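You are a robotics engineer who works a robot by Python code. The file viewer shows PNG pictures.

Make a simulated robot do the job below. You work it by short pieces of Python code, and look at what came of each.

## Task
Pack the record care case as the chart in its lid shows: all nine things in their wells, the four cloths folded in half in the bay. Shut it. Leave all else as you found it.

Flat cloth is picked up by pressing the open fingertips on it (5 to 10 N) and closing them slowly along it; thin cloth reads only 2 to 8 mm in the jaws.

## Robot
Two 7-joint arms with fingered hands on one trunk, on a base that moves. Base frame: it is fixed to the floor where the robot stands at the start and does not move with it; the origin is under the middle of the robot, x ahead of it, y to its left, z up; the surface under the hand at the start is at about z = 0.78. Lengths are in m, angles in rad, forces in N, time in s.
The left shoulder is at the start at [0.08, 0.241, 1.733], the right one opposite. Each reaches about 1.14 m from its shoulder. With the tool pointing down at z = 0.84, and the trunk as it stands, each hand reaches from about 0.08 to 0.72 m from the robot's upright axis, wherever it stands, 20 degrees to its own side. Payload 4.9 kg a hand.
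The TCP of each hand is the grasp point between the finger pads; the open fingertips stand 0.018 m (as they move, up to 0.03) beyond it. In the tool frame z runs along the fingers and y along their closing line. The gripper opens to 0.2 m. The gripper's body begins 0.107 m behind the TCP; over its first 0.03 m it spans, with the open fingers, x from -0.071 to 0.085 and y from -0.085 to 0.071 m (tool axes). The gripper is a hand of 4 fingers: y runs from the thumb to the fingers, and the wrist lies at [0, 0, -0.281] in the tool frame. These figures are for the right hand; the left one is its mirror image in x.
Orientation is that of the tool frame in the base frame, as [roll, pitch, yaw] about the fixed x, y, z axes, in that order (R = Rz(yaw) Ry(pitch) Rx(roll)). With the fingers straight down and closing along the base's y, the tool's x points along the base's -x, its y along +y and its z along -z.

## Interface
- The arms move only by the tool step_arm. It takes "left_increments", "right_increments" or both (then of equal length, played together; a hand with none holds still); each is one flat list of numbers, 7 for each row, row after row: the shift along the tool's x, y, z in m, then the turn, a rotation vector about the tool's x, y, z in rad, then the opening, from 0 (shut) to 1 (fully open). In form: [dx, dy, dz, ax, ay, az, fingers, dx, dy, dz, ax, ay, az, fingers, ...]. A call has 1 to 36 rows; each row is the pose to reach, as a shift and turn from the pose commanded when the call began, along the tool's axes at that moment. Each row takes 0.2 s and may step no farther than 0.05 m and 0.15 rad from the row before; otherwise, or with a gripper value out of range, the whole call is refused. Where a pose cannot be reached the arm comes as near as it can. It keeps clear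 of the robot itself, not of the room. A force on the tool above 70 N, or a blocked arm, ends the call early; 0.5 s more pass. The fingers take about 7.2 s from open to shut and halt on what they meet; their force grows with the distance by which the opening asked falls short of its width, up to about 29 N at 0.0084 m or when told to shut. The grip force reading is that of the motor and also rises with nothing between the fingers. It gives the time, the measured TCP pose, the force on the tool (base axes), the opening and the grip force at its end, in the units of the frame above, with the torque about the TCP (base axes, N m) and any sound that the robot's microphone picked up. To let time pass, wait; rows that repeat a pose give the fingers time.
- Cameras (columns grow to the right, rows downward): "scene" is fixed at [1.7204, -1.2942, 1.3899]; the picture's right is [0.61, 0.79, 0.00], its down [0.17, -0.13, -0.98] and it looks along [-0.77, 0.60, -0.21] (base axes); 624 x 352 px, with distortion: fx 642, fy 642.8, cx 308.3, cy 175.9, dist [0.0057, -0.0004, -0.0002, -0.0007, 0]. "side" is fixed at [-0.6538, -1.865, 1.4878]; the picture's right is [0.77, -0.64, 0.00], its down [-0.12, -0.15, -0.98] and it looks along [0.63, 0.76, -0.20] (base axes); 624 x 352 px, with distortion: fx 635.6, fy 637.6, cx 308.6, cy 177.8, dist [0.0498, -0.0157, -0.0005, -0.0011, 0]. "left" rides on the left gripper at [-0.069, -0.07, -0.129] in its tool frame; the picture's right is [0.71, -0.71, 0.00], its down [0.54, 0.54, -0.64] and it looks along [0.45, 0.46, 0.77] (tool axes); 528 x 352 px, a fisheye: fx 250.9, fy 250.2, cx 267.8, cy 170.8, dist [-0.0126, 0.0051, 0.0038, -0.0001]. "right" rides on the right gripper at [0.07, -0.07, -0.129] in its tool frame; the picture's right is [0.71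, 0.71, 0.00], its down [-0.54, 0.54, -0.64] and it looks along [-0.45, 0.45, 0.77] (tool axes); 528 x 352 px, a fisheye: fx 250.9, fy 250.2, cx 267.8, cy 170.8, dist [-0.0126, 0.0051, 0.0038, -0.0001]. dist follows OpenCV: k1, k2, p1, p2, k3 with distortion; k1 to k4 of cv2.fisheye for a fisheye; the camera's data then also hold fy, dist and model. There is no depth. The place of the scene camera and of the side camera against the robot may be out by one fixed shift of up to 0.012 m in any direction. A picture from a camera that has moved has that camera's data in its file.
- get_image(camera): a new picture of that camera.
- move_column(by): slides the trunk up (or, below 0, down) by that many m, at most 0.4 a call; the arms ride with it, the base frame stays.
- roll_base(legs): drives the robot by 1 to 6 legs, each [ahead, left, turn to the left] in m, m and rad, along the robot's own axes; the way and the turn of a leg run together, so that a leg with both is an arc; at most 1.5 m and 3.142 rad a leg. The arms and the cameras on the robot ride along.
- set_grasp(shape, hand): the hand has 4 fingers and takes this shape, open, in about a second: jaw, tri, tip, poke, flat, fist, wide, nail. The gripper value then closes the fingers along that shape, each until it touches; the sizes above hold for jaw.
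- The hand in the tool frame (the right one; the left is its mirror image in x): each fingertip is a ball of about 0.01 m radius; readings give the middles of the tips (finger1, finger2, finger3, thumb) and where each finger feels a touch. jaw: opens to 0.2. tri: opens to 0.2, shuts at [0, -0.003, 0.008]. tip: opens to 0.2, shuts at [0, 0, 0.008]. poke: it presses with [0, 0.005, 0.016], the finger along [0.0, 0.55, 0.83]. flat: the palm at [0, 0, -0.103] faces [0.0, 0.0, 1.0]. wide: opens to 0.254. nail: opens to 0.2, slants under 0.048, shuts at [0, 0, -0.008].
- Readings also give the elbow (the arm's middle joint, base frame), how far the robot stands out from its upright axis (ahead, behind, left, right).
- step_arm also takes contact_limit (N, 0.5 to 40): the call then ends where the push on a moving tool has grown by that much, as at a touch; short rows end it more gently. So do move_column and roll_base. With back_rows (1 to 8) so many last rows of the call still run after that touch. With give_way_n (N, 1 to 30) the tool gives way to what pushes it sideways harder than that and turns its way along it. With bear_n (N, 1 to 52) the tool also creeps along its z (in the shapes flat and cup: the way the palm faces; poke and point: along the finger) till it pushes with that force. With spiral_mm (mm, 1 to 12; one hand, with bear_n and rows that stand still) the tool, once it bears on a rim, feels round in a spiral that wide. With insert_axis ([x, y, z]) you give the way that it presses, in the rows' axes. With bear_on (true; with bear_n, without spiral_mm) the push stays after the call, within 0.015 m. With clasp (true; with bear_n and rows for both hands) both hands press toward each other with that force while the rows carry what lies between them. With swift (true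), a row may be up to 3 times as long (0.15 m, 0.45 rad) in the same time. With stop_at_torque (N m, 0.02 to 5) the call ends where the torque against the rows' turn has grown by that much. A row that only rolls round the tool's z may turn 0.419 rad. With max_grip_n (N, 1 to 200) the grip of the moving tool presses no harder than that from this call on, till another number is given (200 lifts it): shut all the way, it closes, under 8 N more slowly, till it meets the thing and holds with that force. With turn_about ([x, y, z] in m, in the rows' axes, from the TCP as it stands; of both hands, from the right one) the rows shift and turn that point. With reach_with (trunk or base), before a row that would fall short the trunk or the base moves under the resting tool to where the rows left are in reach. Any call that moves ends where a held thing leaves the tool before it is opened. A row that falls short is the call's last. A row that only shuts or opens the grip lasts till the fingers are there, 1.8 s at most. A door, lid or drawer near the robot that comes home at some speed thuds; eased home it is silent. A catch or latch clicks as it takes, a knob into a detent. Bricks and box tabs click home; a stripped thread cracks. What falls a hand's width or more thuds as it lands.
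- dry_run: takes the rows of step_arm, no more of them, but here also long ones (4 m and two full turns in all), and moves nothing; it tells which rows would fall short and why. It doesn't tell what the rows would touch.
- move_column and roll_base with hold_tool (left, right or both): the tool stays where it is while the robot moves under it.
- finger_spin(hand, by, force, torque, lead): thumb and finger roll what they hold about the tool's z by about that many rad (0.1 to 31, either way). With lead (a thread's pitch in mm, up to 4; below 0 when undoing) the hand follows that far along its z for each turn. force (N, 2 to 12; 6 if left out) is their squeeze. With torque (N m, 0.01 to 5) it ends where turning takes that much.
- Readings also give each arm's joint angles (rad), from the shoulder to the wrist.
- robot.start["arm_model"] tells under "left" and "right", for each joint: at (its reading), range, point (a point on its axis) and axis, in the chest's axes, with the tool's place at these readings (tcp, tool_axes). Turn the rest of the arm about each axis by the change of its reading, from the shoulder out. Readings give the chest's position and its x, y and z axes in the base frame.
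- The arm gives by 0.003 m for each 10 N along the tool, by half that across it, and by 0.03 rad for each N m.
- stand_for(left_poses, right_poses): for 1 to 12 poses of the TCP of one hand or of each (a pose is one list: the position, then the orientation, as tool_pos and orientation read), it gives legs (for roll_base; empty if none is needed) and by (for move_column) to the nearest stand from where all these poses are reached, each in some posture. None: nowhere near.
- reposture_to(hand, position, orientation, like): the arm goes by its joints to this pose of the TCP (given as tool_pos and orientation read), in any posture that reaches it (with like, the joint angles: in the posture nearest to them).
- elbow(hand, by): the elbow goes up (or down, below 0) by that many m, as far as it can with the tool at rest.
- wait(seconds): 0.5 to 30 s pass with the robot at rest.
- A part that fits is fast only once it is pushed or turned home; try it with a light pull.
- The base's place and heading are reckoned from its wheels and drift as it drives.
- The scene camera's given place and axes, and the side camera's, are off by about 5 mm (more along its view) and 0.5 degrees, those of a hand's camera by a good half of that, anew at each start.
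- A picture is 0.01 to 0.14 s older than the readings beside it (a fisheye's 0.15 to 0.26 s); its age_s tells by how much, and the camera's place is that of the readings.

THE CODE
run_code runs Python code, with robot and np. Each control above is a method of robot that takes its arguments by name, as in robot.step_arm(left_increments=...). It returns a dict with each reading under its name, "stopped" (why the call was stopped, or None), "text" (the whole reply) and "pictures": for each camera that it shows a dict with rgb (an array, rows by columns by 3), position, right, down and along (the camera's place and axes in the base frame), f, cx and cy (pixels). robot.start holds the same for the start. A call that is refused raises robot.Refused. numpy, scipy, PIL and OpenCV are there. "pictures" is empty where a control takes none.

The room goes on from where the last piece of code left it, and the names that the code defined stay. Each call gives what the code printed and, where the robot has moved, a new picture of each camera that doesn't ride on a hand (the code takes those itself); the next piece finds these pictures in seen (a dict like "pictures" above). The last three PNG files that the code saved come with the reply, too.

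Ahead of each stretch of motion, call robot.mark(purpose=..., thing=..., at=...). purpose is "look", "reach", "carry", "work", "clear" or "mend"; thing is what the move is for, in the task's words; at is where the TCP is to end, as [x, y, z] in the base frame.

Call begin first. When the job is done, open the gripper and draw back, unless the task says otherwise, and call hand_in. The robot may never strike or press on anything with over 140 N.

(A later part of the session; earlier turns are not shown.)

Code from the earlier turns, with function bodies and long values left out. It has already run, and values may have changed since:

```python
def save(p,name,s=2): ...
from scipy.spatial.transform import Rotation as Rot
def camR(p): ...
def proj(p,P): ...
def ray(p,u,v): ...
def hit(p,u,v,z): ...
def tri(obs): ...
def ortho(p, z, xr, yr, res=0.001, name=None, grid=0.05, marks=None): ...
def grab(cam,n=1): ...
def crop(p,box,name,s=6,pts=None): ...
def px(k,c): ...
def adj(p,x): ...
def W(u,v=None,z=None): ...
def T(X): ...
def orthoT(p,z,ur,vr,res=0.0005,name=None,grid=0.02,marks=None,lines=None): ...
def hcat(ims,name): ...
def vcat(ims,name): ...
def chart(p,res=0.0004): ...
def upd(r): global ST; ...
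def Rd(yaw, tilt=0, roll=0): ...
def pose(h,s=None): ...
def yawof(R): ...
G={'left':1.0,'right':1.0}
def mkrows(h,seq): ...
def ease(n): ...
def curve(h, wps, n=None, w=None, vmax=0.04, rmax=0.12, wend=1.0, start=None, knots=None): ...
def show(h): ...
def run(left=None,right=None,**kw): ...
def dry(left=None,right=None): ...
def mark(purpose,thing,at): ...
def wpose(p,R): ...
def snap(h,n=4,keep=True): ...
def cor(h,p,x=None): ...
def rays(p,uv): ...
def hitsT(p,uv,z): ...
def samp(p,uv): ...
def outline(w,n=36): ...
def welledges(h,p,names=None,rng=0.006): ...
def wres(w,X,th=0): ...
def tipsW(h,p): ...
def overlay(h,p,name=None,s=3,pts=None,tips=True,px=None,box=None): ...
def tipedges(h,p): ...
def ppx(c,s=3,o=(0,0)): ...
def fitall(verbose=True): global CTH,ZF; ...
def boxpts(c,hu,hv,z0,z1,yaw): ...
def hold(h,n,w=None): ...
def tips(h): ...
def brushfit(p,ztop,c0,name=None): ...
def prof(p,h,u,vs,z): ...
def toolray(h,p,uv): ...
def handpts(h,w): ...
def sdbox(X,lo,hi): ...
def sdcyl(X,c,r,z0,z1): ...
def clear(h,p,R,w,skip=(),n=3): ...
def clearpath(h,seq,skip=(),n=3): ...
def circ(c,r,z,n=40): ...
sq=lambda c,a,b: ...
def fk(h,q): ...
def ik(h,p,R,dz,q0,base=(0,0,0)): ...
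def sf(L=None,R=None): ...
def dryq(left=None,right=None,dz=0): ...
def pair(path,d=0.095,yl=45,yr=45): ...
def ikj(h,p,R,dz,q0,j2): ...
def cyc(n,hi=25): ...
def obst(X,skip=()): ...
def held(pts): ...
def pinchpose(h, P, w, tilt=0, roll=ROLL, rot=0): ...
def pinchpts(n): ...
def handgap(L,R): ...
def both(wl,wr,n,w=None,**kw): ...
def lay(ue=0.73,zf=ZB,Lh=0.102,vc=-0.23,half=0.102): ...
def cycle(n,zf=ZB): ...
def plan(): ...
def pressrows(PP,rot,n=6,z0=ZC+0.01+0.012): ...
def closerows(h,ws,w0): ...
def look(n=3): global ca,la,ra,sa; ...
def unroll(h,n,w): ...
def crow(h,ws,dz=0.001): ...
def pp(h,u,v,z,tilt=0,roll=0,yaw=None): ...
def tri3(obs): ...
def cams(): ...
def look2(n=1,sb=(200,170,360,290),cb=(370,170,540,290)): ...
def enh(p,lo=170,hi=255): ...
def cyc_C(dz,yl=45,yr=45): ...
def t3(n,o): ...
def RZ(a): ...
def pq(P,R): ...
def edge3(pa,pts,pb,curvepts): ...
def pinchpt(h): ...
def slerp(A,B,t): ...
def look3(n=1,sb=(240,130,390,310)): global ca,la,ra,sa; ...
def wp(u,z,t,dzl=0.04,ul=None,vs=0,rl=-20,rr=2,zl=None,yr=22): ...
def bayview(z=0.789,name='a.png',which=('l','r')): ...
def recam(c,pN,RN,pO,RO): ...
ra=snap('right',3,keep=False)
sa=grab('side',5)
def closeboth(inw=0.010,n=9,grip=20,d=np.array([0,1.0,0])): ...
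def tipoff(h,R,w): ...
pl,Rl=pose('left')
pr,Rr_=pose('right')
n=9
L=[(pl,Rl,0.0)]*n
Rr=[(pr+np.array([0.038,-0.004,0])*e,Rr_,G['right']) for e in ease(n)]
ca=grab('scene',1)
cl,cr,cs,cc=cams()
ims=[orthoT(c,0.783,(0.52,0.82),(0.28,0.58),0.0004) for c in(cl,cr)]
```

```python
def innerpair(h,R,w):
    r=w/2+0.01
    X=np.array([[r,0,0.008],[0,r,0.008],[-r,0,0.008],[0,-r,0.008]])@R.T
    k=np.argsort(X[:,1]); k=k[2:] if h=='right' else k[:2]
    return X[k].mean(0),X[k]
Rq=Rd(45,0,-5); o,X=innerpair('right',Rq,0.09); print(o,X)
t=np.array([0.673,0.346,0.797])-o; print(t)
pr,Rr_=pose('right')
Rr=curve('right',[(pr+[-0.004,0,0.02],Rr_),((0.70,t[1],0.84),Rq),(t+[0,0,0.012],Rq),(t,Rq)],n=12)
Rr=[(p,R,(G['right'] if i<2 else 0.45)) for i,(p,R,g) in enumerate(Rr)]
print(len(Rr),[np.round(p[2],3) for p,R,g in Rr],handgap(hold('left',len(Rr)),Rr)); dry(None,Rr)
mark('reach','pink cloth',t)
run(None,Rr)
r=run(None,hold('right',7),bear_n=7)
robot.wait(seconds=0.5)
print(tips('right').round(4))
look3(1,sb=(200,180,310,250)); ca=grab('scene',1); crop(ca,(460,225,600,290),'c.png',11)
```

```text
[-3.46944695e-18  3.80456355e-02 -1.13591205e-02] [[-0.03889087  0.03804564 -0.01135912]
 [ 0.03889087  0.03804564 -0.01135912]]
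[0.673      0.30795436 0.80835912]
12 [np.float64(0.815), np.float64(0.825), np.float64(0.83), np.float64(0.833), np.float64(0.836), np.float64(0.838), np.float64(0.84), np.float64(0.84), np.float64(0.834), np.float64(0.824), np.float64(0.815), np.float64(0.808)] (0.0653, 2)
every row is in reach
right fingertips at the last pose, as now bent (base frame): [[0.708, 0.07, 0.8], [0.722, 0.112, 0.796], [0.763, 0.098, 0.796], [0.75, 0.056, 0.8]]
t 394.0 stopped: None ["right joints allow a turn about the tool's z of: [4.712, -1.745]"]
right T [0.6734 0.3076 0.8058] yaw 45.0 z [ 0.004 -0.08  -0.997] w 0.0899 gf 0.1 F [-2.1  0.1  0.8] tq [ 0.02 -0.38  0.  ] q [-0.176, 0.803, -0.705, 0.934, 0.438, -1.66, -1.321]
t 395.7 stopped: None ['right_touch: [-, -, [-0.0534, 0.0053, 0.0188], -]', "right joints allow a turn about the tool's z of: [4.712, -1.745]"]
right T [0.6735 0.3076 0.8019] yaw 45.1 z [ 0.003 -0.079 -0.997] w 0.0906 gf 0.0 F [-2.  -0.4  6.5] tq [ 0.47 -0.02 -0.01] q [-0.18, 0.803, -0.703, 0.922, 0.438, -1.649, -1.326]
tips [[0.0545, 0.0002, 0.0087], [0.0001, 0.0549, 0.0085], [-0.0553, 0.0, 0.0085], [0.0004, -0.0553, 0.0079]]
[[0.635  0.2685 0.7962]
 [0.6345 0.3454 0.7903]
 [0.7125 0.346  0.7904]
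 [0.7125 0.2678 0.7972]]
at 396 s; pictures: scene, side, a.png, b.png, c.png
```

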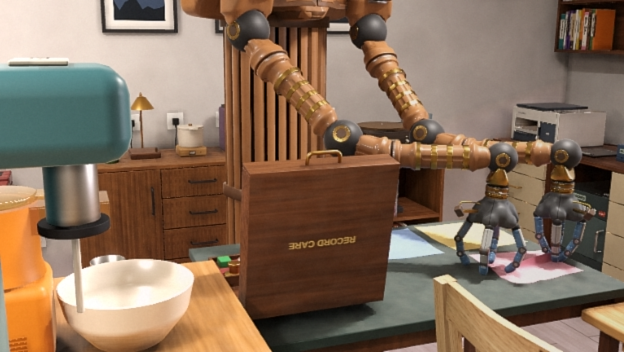

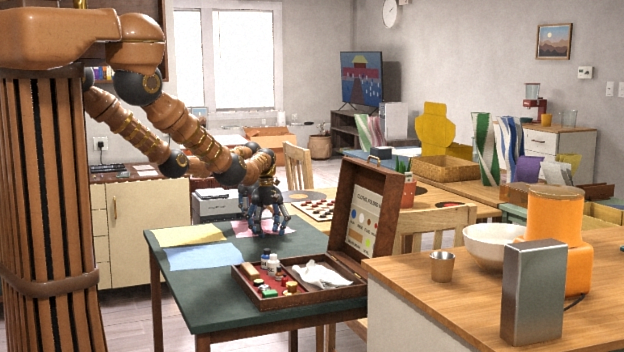

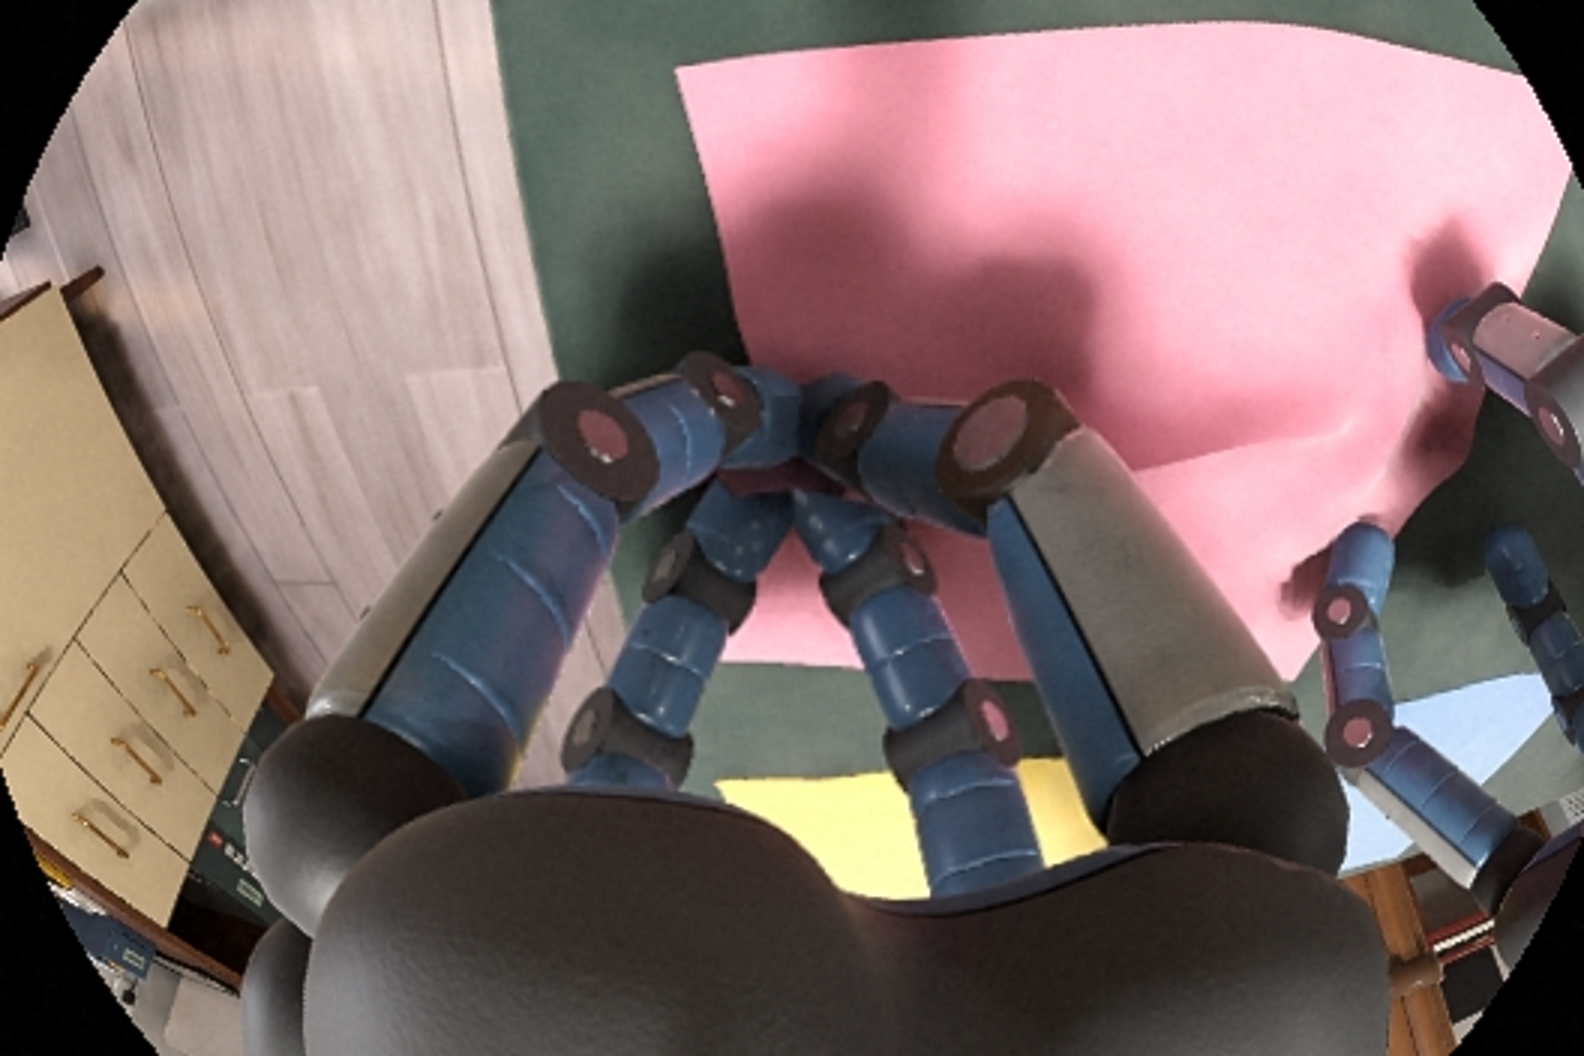

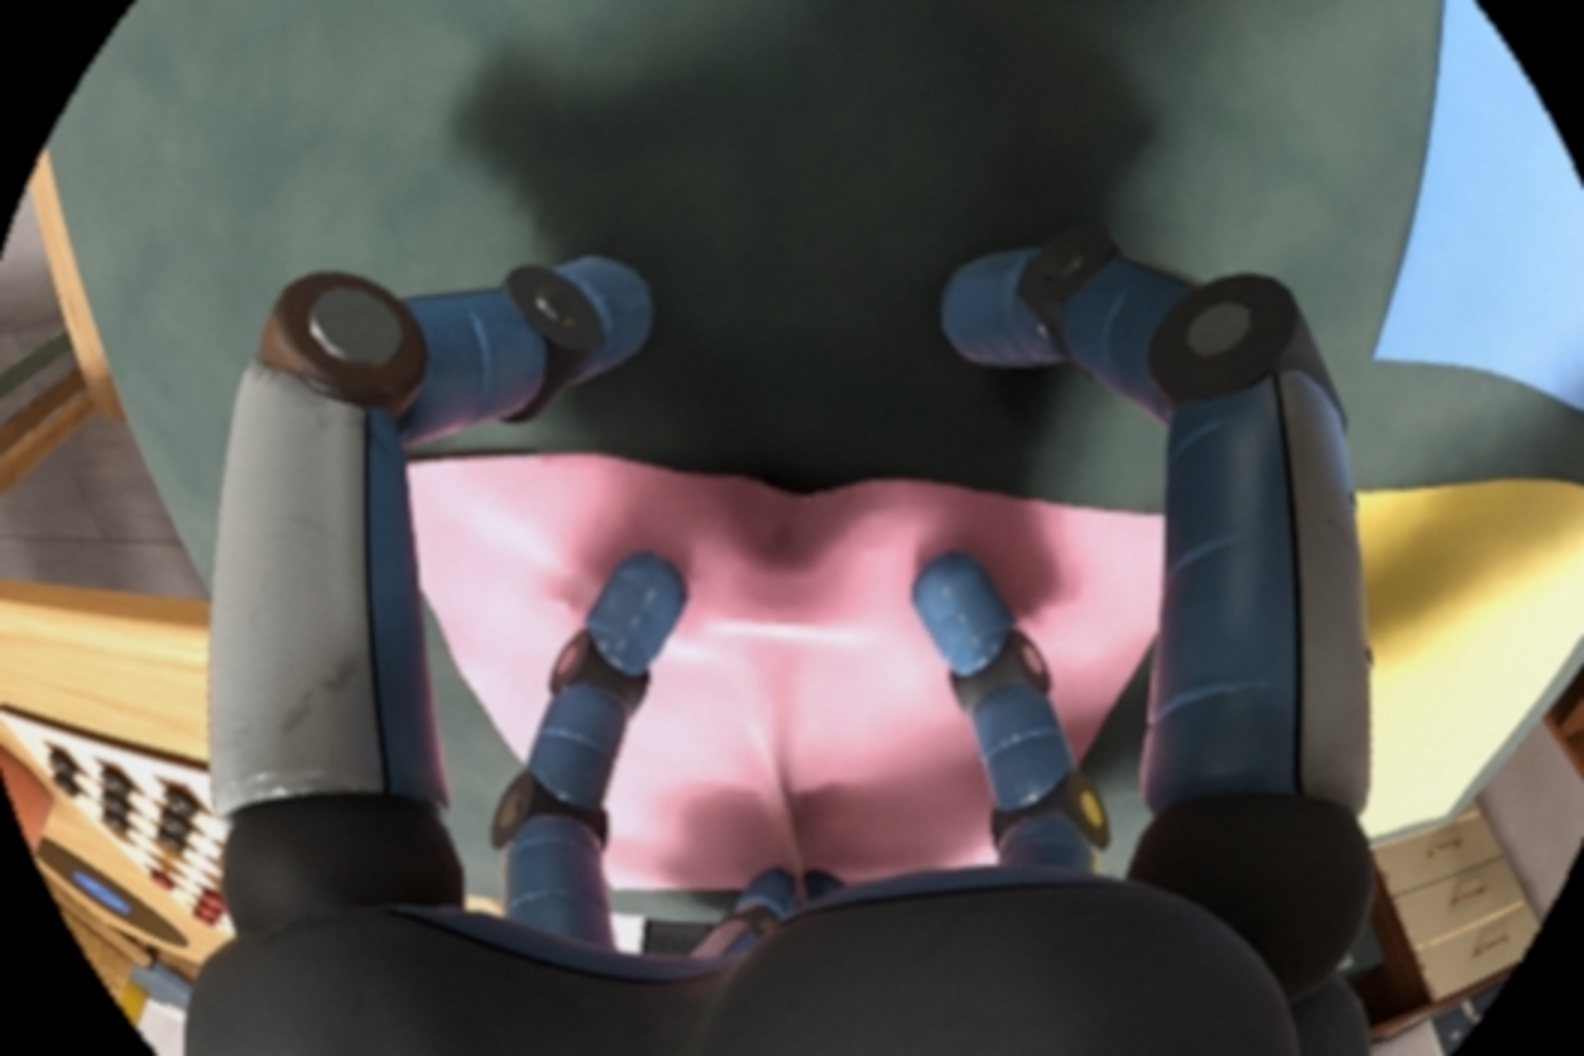

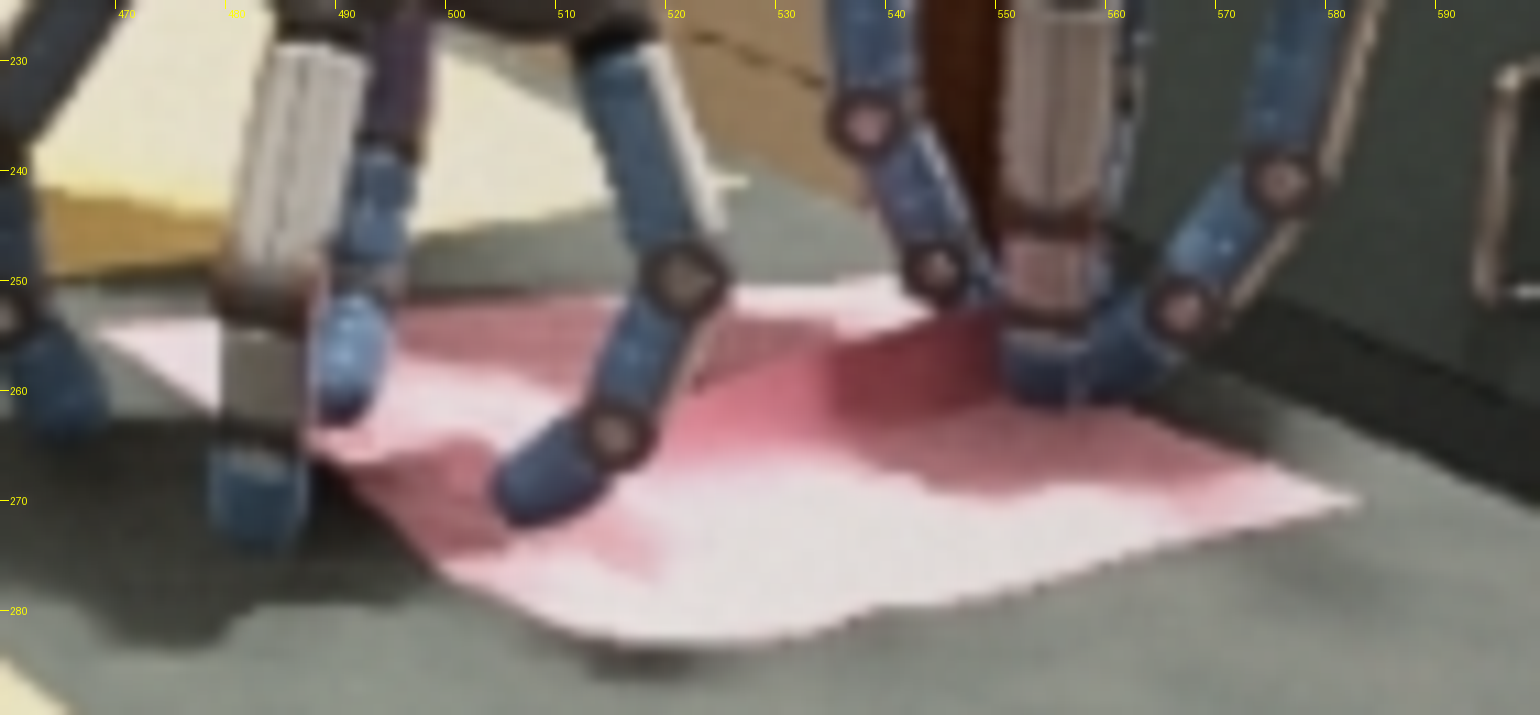

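```python
def closerows(h,shift=0.024,n=15,extra=2):
    p,R=pose(h); s=1 if h=='right' else -1
    z=R[:,2]; d=np.array([0,s*1.0,0]); d=d-z*(d@z); d/=np.linalg.norm(d)
    return [(p+d*shift*min(1,(i+1)/n),R,0.0) for i in range(n+extra)]
mark('work','pink cloth',(0.673,0.332,0.80))
r=run(None,closerows('right'),bear_n=7,max_grip_n=12)
robot.wait(seconds=0.5)
print(tips('right').round(4))
look3(1,sb=(200,180,310,250)); ca=grab('scene',1); crop(ca,(460,225,600,290),'c.png',11)
```

```text
t 400.1 stopped: None ["right joints allow a turn about the tool's z of: [4.538, -1.745]"]
right T [0.6753 0.3316 0.8021] yaw 45.0 z [ 0.006 -0.085 -0.996] w 0.0 gf 4.6 F [-1.2 -2.8 11.9] tq [-0.   -0.16 -0.04] q [-0.25, 0.864, -0.689, 0.792, 0.456, -1.599, -1.325]
tips [[0.007, 0.001, 0.0128], [-0.0004, 0.0168, 0.0088], [-0.0136, 0.0002, 0.0096], [-0.0003, -0.0112, 0.011]]
[[0.6697 0.3263 0.7897]
 [0.6637 0.3429 0.7922]
 [0.6848 0.3405 0.7918]
 [0.6835 0.323  0.7918]]
at 401 s; pictures: scene, side, a.png, b.png, c.png
```

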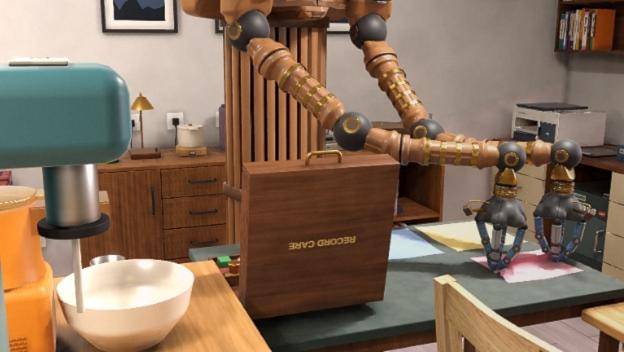

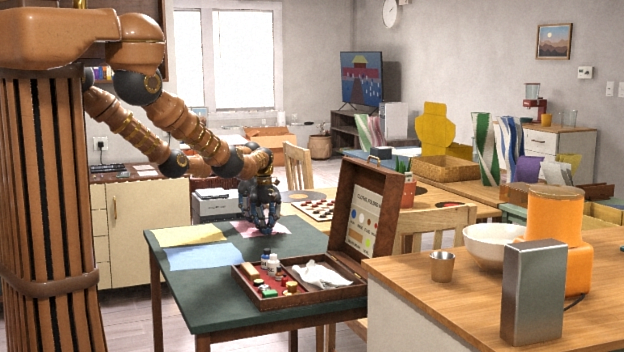

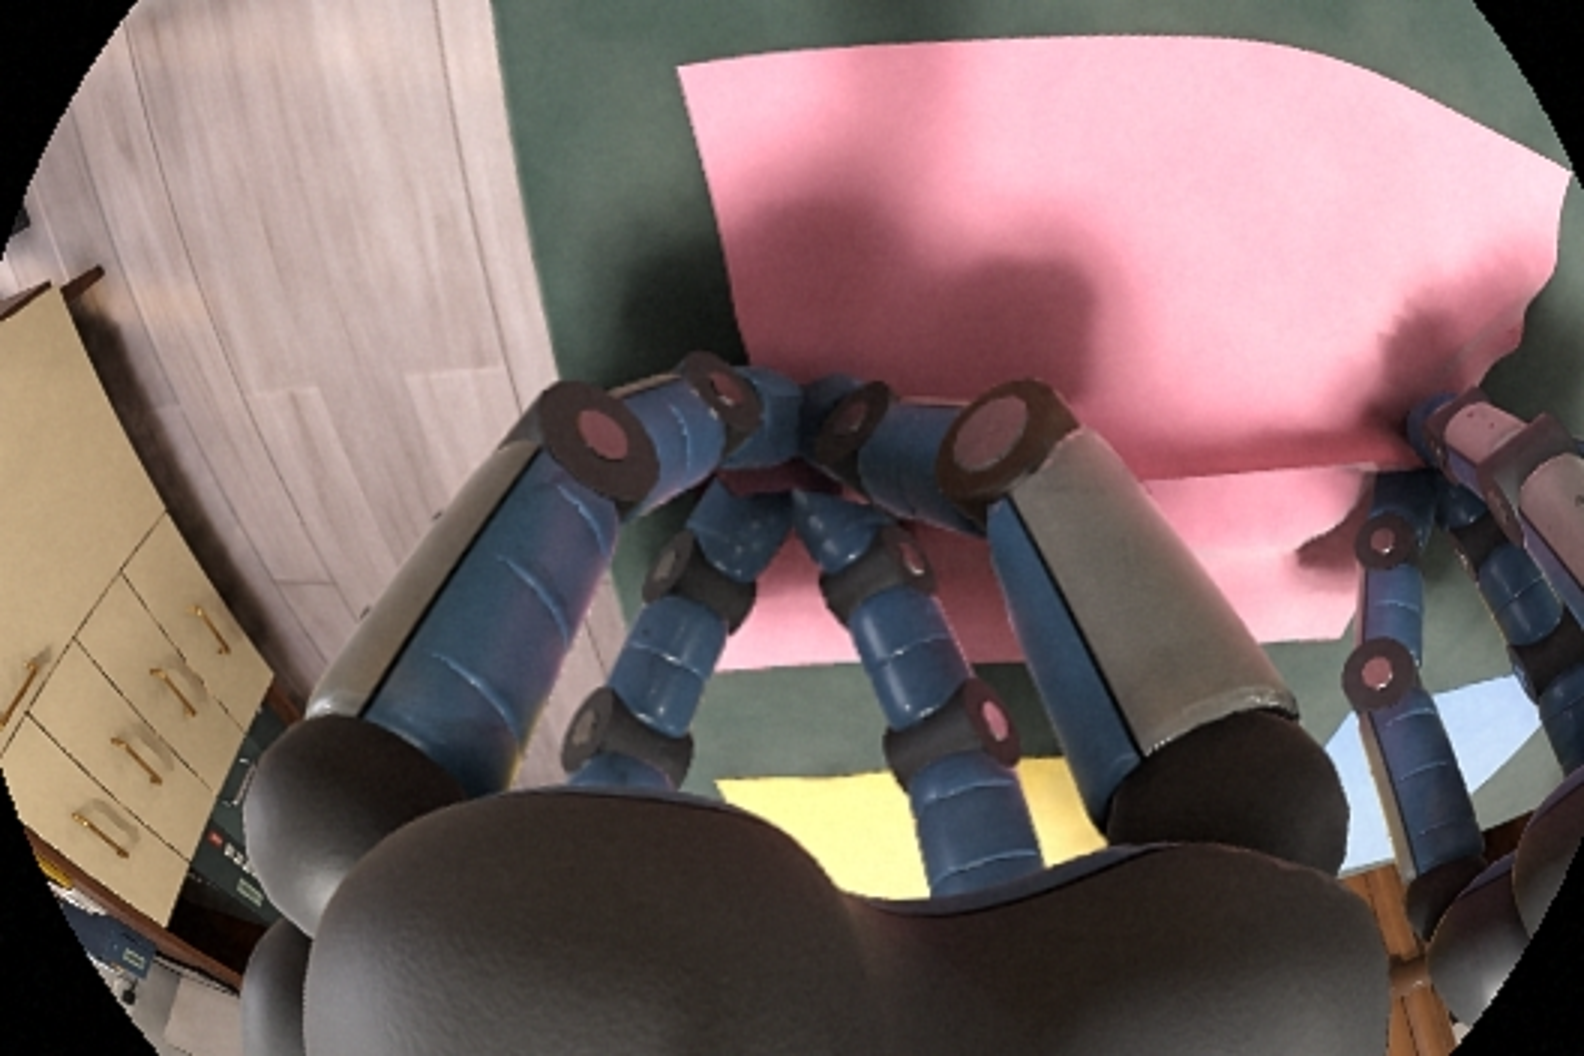

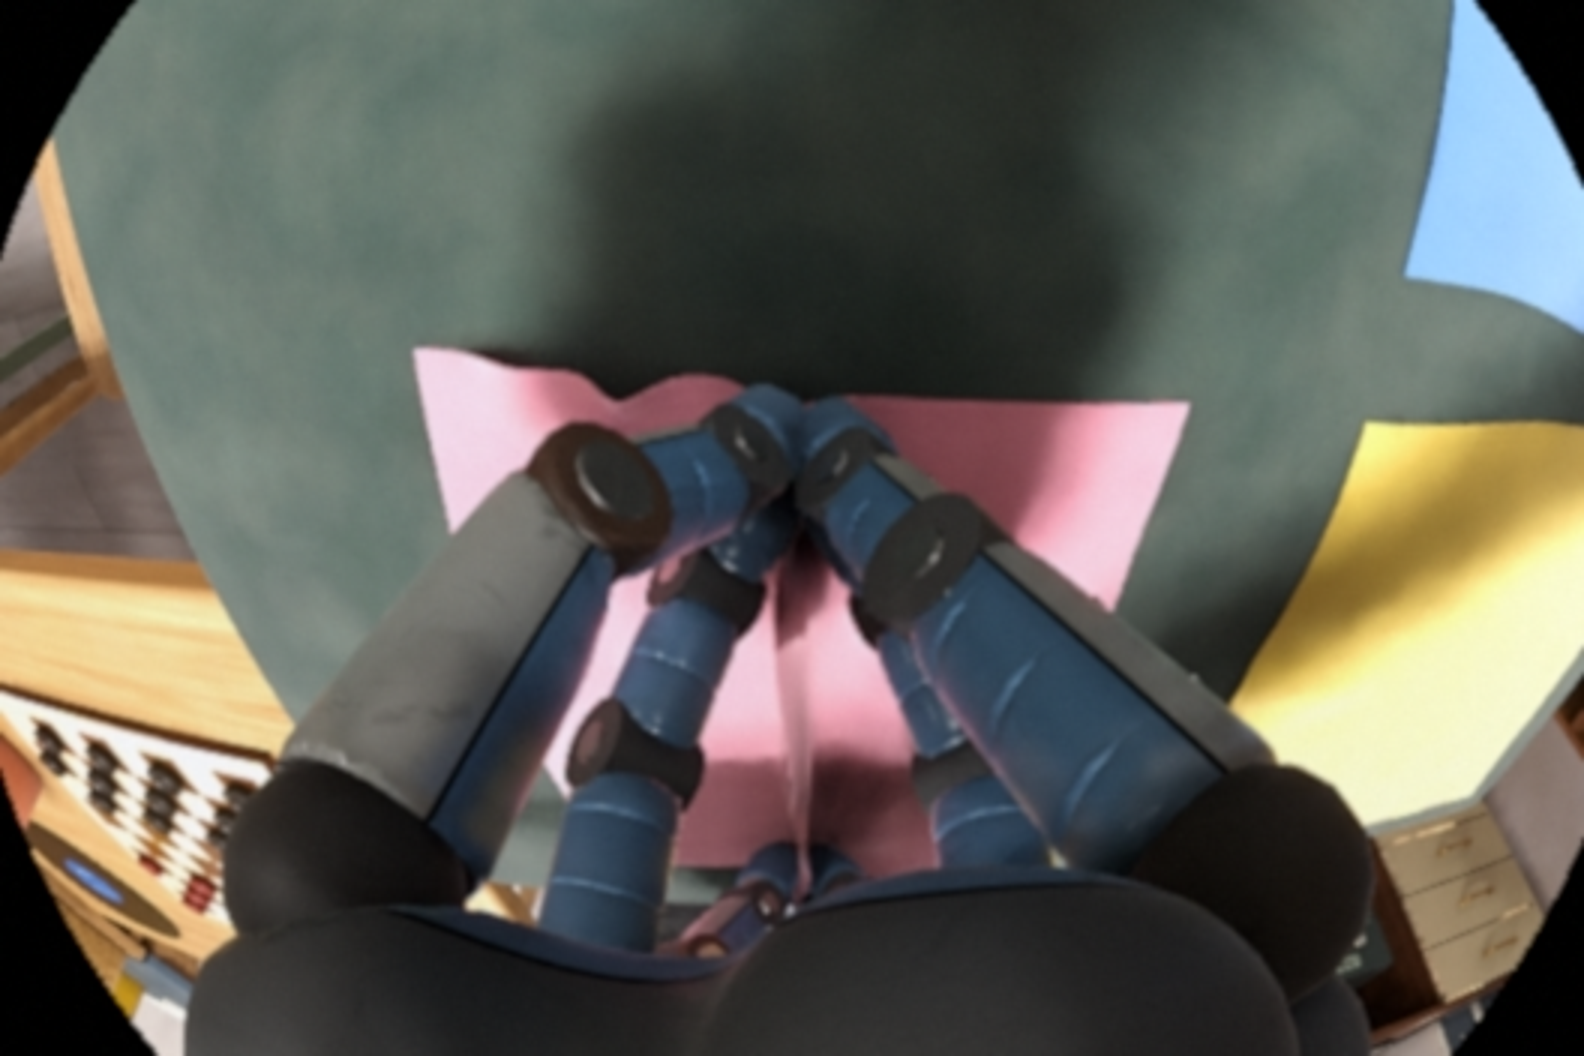

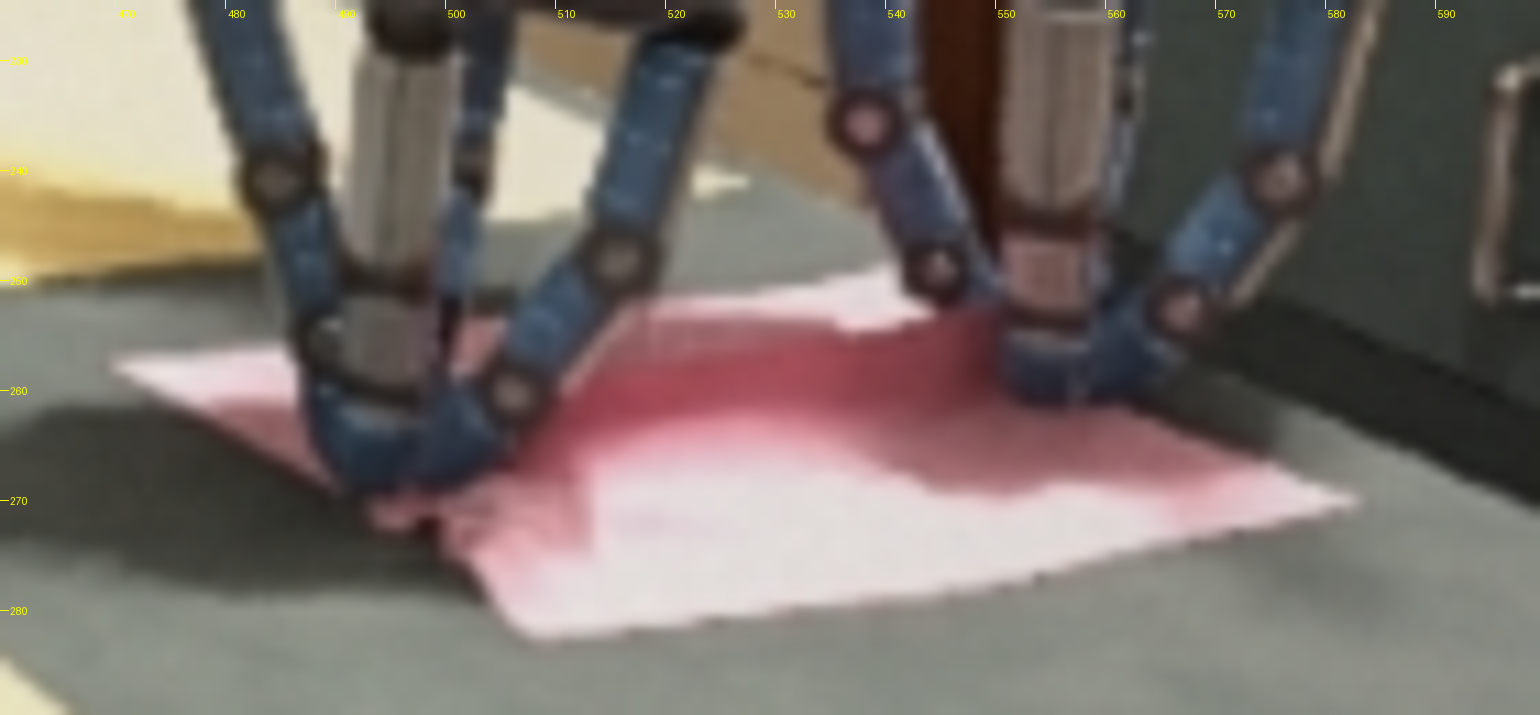

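```python
r=upd(robot.wait(seconds=0.5)); show('right'); print(tips('right').round(4))
look3(2,sb=(215,200,305,245)); ca=grab('scene',2)
cl,cr,cs,cc=cams()
print(hitsT(cr,[(415/3,348/3),(1190/3,402/3)],0.783).round(4), hitsT(cl,[(1570/3,172/3),(1343/3,638/3)],0.783).round(4))
enh=enh
crop(ra,(190,110,340,250),'a.png',8); crop(la,(420,100,528,220),'b.png',9); crop(sa,(225,205,295,245),'c.png',18)
```

```text
right T [0.6747 0.3327 0.8021] yaw 45.1 z [ 0.008 -0.081 -0.997] w 0.0 gf 11.7 F [-1.9  0.  11.5] tq [ 0.24 -0.23 -0.09] q [-0.248, 0.86, -0.691, 0.798, 0.454, -1.597, -1.323]
tips [[0.0074, 0.0035, 0.0127], [0.0007, 0.0151, 0.0092], [-0.0115, -0.0012, 0.0096], [-0.0002, -0.0092, 0.0107]]
[[0.6671 0.3289 0.7896]
 [0.6636 0.3421 0.792 ]
 [0.6838 0.3392 0.792 ]
 [0.6815 0.3255 0.792 ]]
[[0.7665 0.3047 0.783 ]
 [0.5768 0.3181 0.783 ]] [[0.769  0.309  0.783 ]
 [0.578  0.3194 0.783 ]]
at 402 s; pictures: scene, side, a.png, b.png, c.png
```

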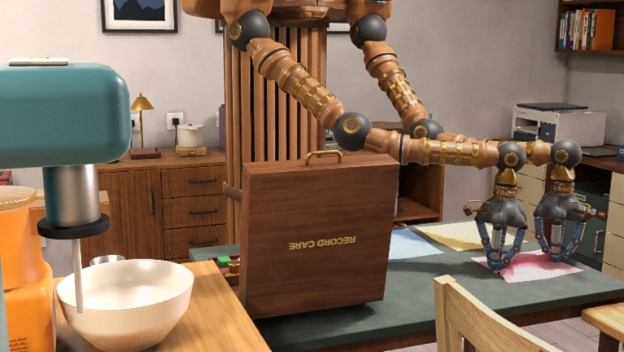

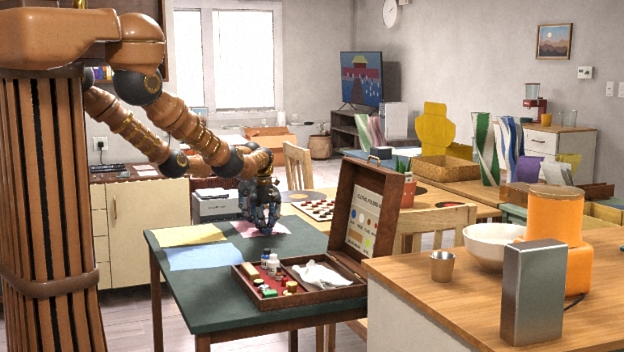

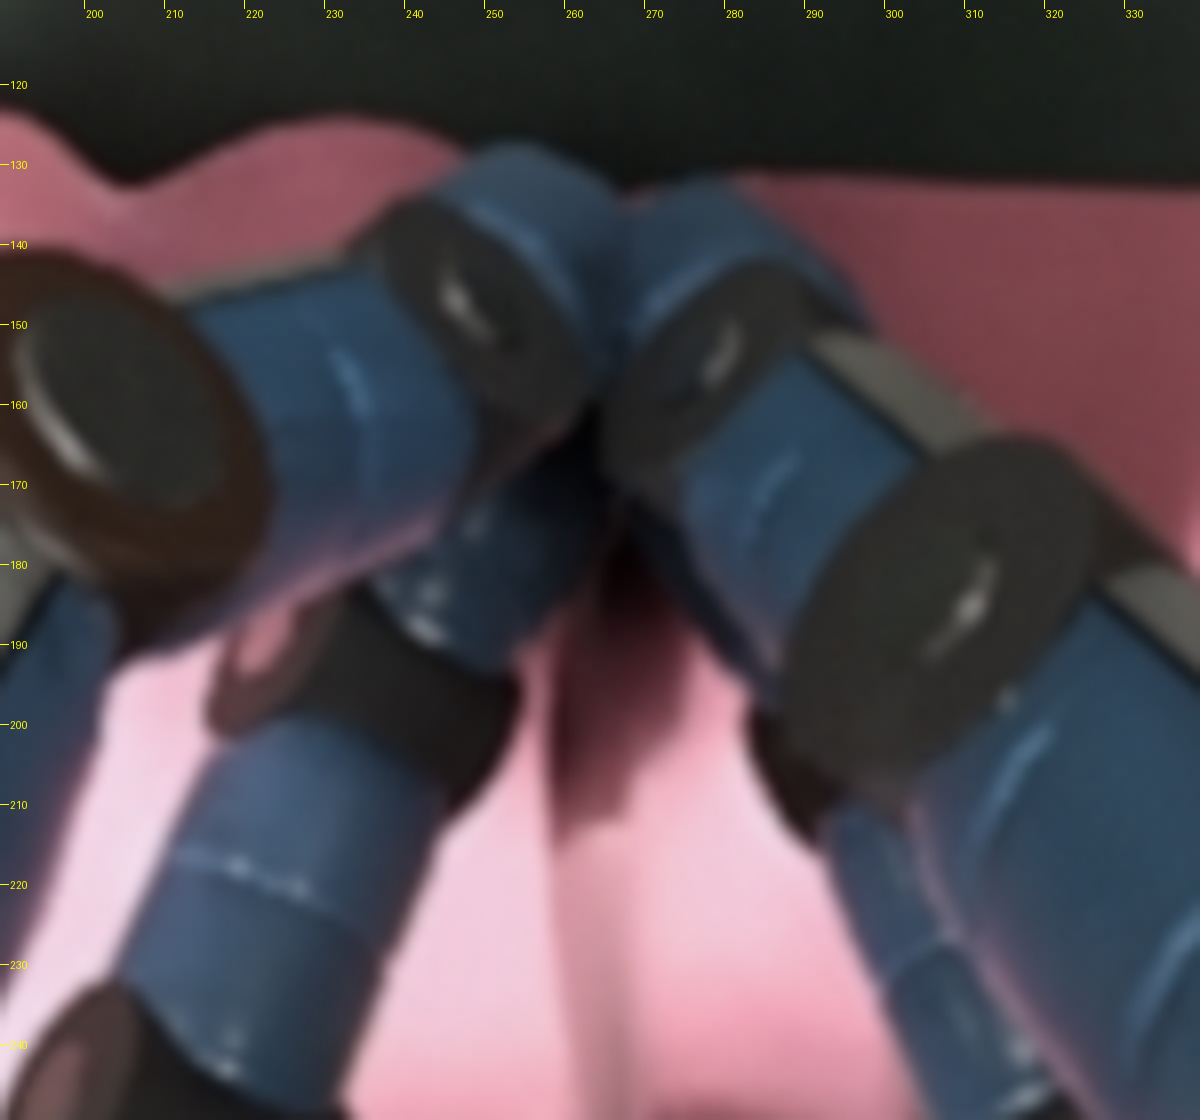

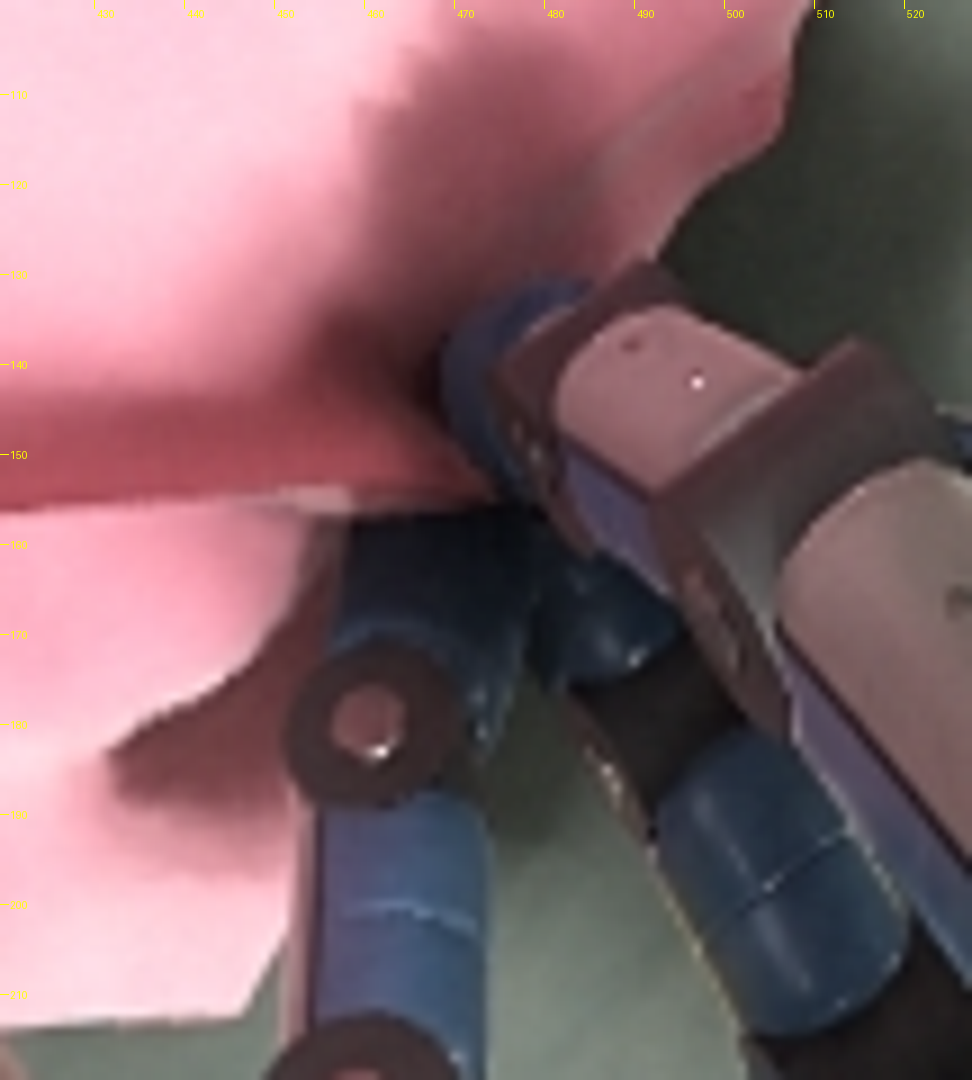

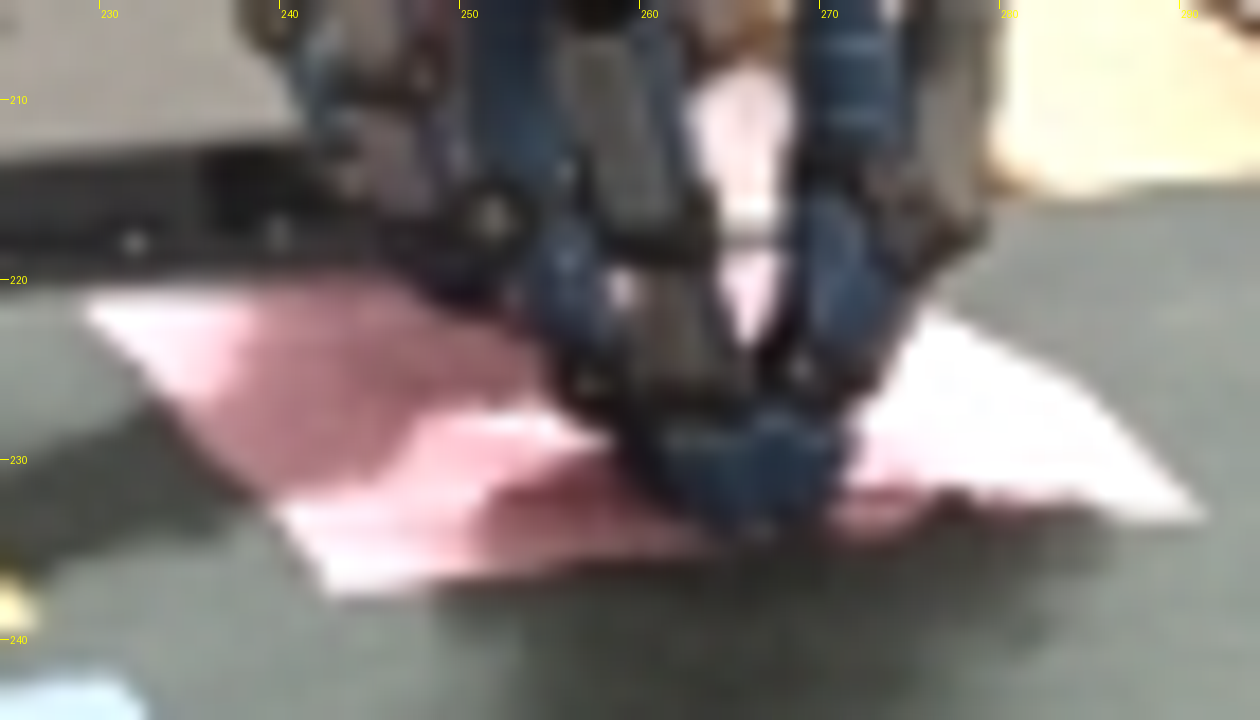

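```python
def hitU(p,uv,u):
    r=rays(p,uv); o=T(np.array(p['position'])); d=T(r); t=(u-o[0])/d[:,0]; return o+t[:,None]*d
print(hitU(cl,[(421,156),(445,154.5),(460,155),(473,155.5)],0.674).round(4))
print(hitU(cl,[(421,156),(445,154.5),(460,155),(473,155.5)],0.677).round(4))
print(hitU(cl,[(242,163),(262,163.5),(283,163)],0.674).round(4))
crop(ca,(480,240,570,285),'a.png',16)
# project candidate ridge heights into the scene picture
for z in(0.80,0.805,0.81,0.815):
    print(z,proj(cc,W(np.array([[0.675,v,z] for v in(0.345,0.36,0.38,0.42,0.46,0.50)]))).round(1).tolist())
print(proj(cc,W(tips('right'))).round(1), proj(cc,W(np.array([[0.7675,0.307,0.783],[0.5775,0.319,0.783],[0.764,0.549,0.783]]))).round(1))
```

```text
[[0.674  0.411  0.798 ]
 [0.674  0.3841 0.7962]
 [0.674  0.3662 0.7969]
 [0.674  0.3492 0.7976]]
[[0.677  0.4144 0.8019]
 [0.677  0.3882 0.8002]
 [0.677  0.3709 0.8008]
 [0.677  0.3543 0.8015]]
[[0.674  0.5465 0.8017]
 [0.674  0.533  0.8029]
 [0.674  0.5191 0.803 ]]
0.8 [[499.1, 260.7], [503.8, 260.0], [510.0, 259.2], [522.3, 257.5], [534.4, 255.8], [546.3, 254.2]]
0.805 [[499.2, 258.9], [503.9, 258.3], [510.1, 257.4], [522.4, 255.7], [534.5, 254.1], [546.5, 252.4]]
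0.81 [[499.3, 257.1], [504.0, 256.5], [510.2, 255.6], [522.5, 254.0], [534.7, 252.3], [546.6, 250.7]]
0.815 [[499.4, 255.4], [504.1, 254.7], [510.4, 253.9], [522.7, 252.2], [534.8, 250.6], [546.8, 249.0]]
tips [[0.0074, 0.0035, 0.0127], [0.0007, 0.0151, 0.0092], [-0.0115, -0.0012, 0.0096], [-0.0002, -0.0092, 0.0107]]
[[491.9 264.1]
 [495.3 262.3]
 [499.  264.9]
 [494.2 265.2]] [[508.5 280.6]
 [469.5 256.3]
 [583.7 268.6]]
at 402 s; pictures: a.png
```

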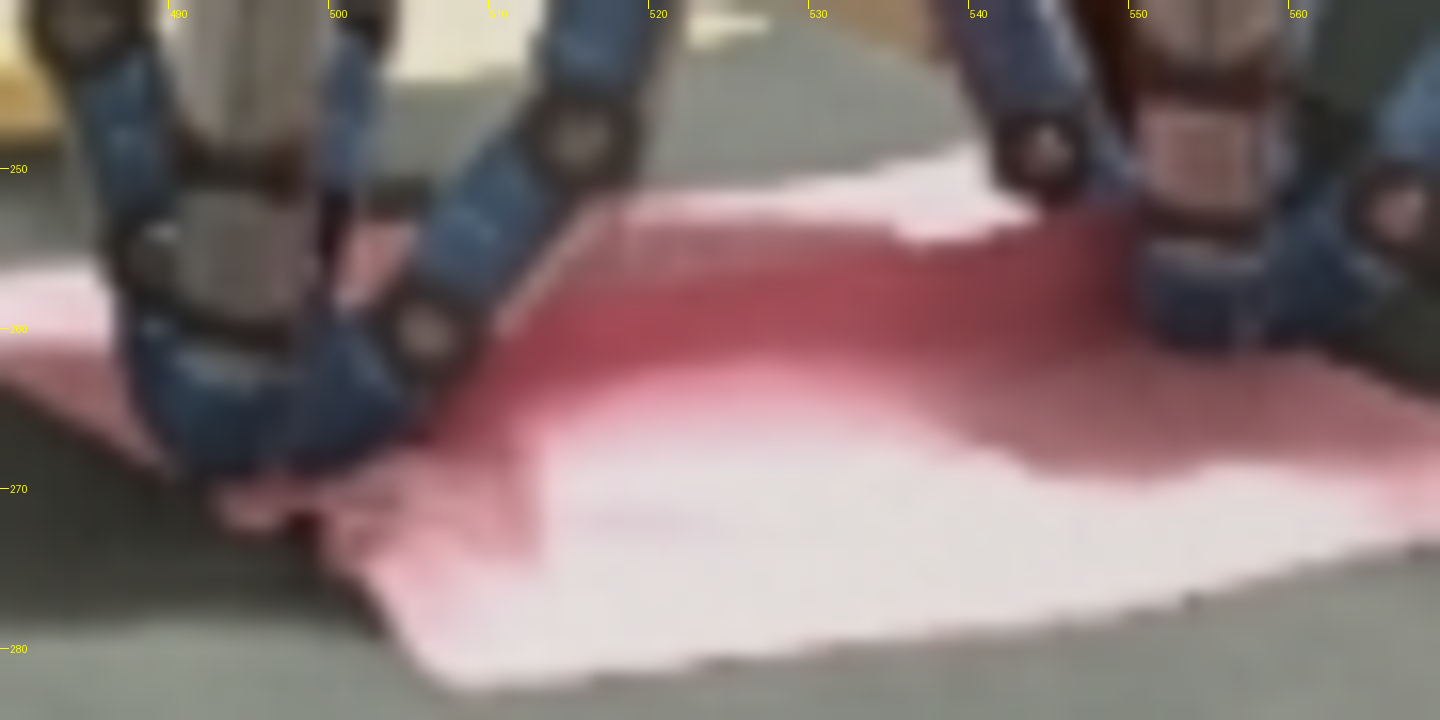

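```python
pr,Rr_=pose('right'); Ru=Rd(44,0,0)
mark('mend','pink cloth',(0.674,0.333,0.80))
Rr=[(pr+[0,0,0.004],Rr_,0.0),(pr+[0,0,0.008],Rr_,0.0)]
Rr+=[(np.array([0.674,0.333,0.811]),slerp(Rr_,Ru,s) if False else Rot.from_rotvec(s*Rot.from_matrix(Ru@Rr_.T).as_rotvec()).as_matrix()@Rr_,0.04/0.2) for s in(0.15,0.35,0.55,0.75,0.9,1,1)]
Rr+=[(np.array([0.674,0.333,0.8045]),Ru,0.2)]
run(None,Rr)
robot.wait(seconds=0.5)
look3(1,sb=(215,200,305,245)); ca=grab('scene',1); crop(ca,(460,225,600,290),'c.png',11)
```

```text
t 404.1 stopped: None ["right joints allow a turn about the tool's z of: [4.712, -1.745]"]
right T [0.6728 0.3313 0.7994] yaw 43.8 z [-0.    -0.005 -1.   ] w 0.0395 gf 0.0 F [0.3 0.3 1.8] tq [ 0.1   0.02 -0.15] q [-0.199, 0.801, -0.672, 0.906, 0.459, -1.585, -1.309]
at 405 s; pictures: scene, side, a.png, b.png, c.png
```

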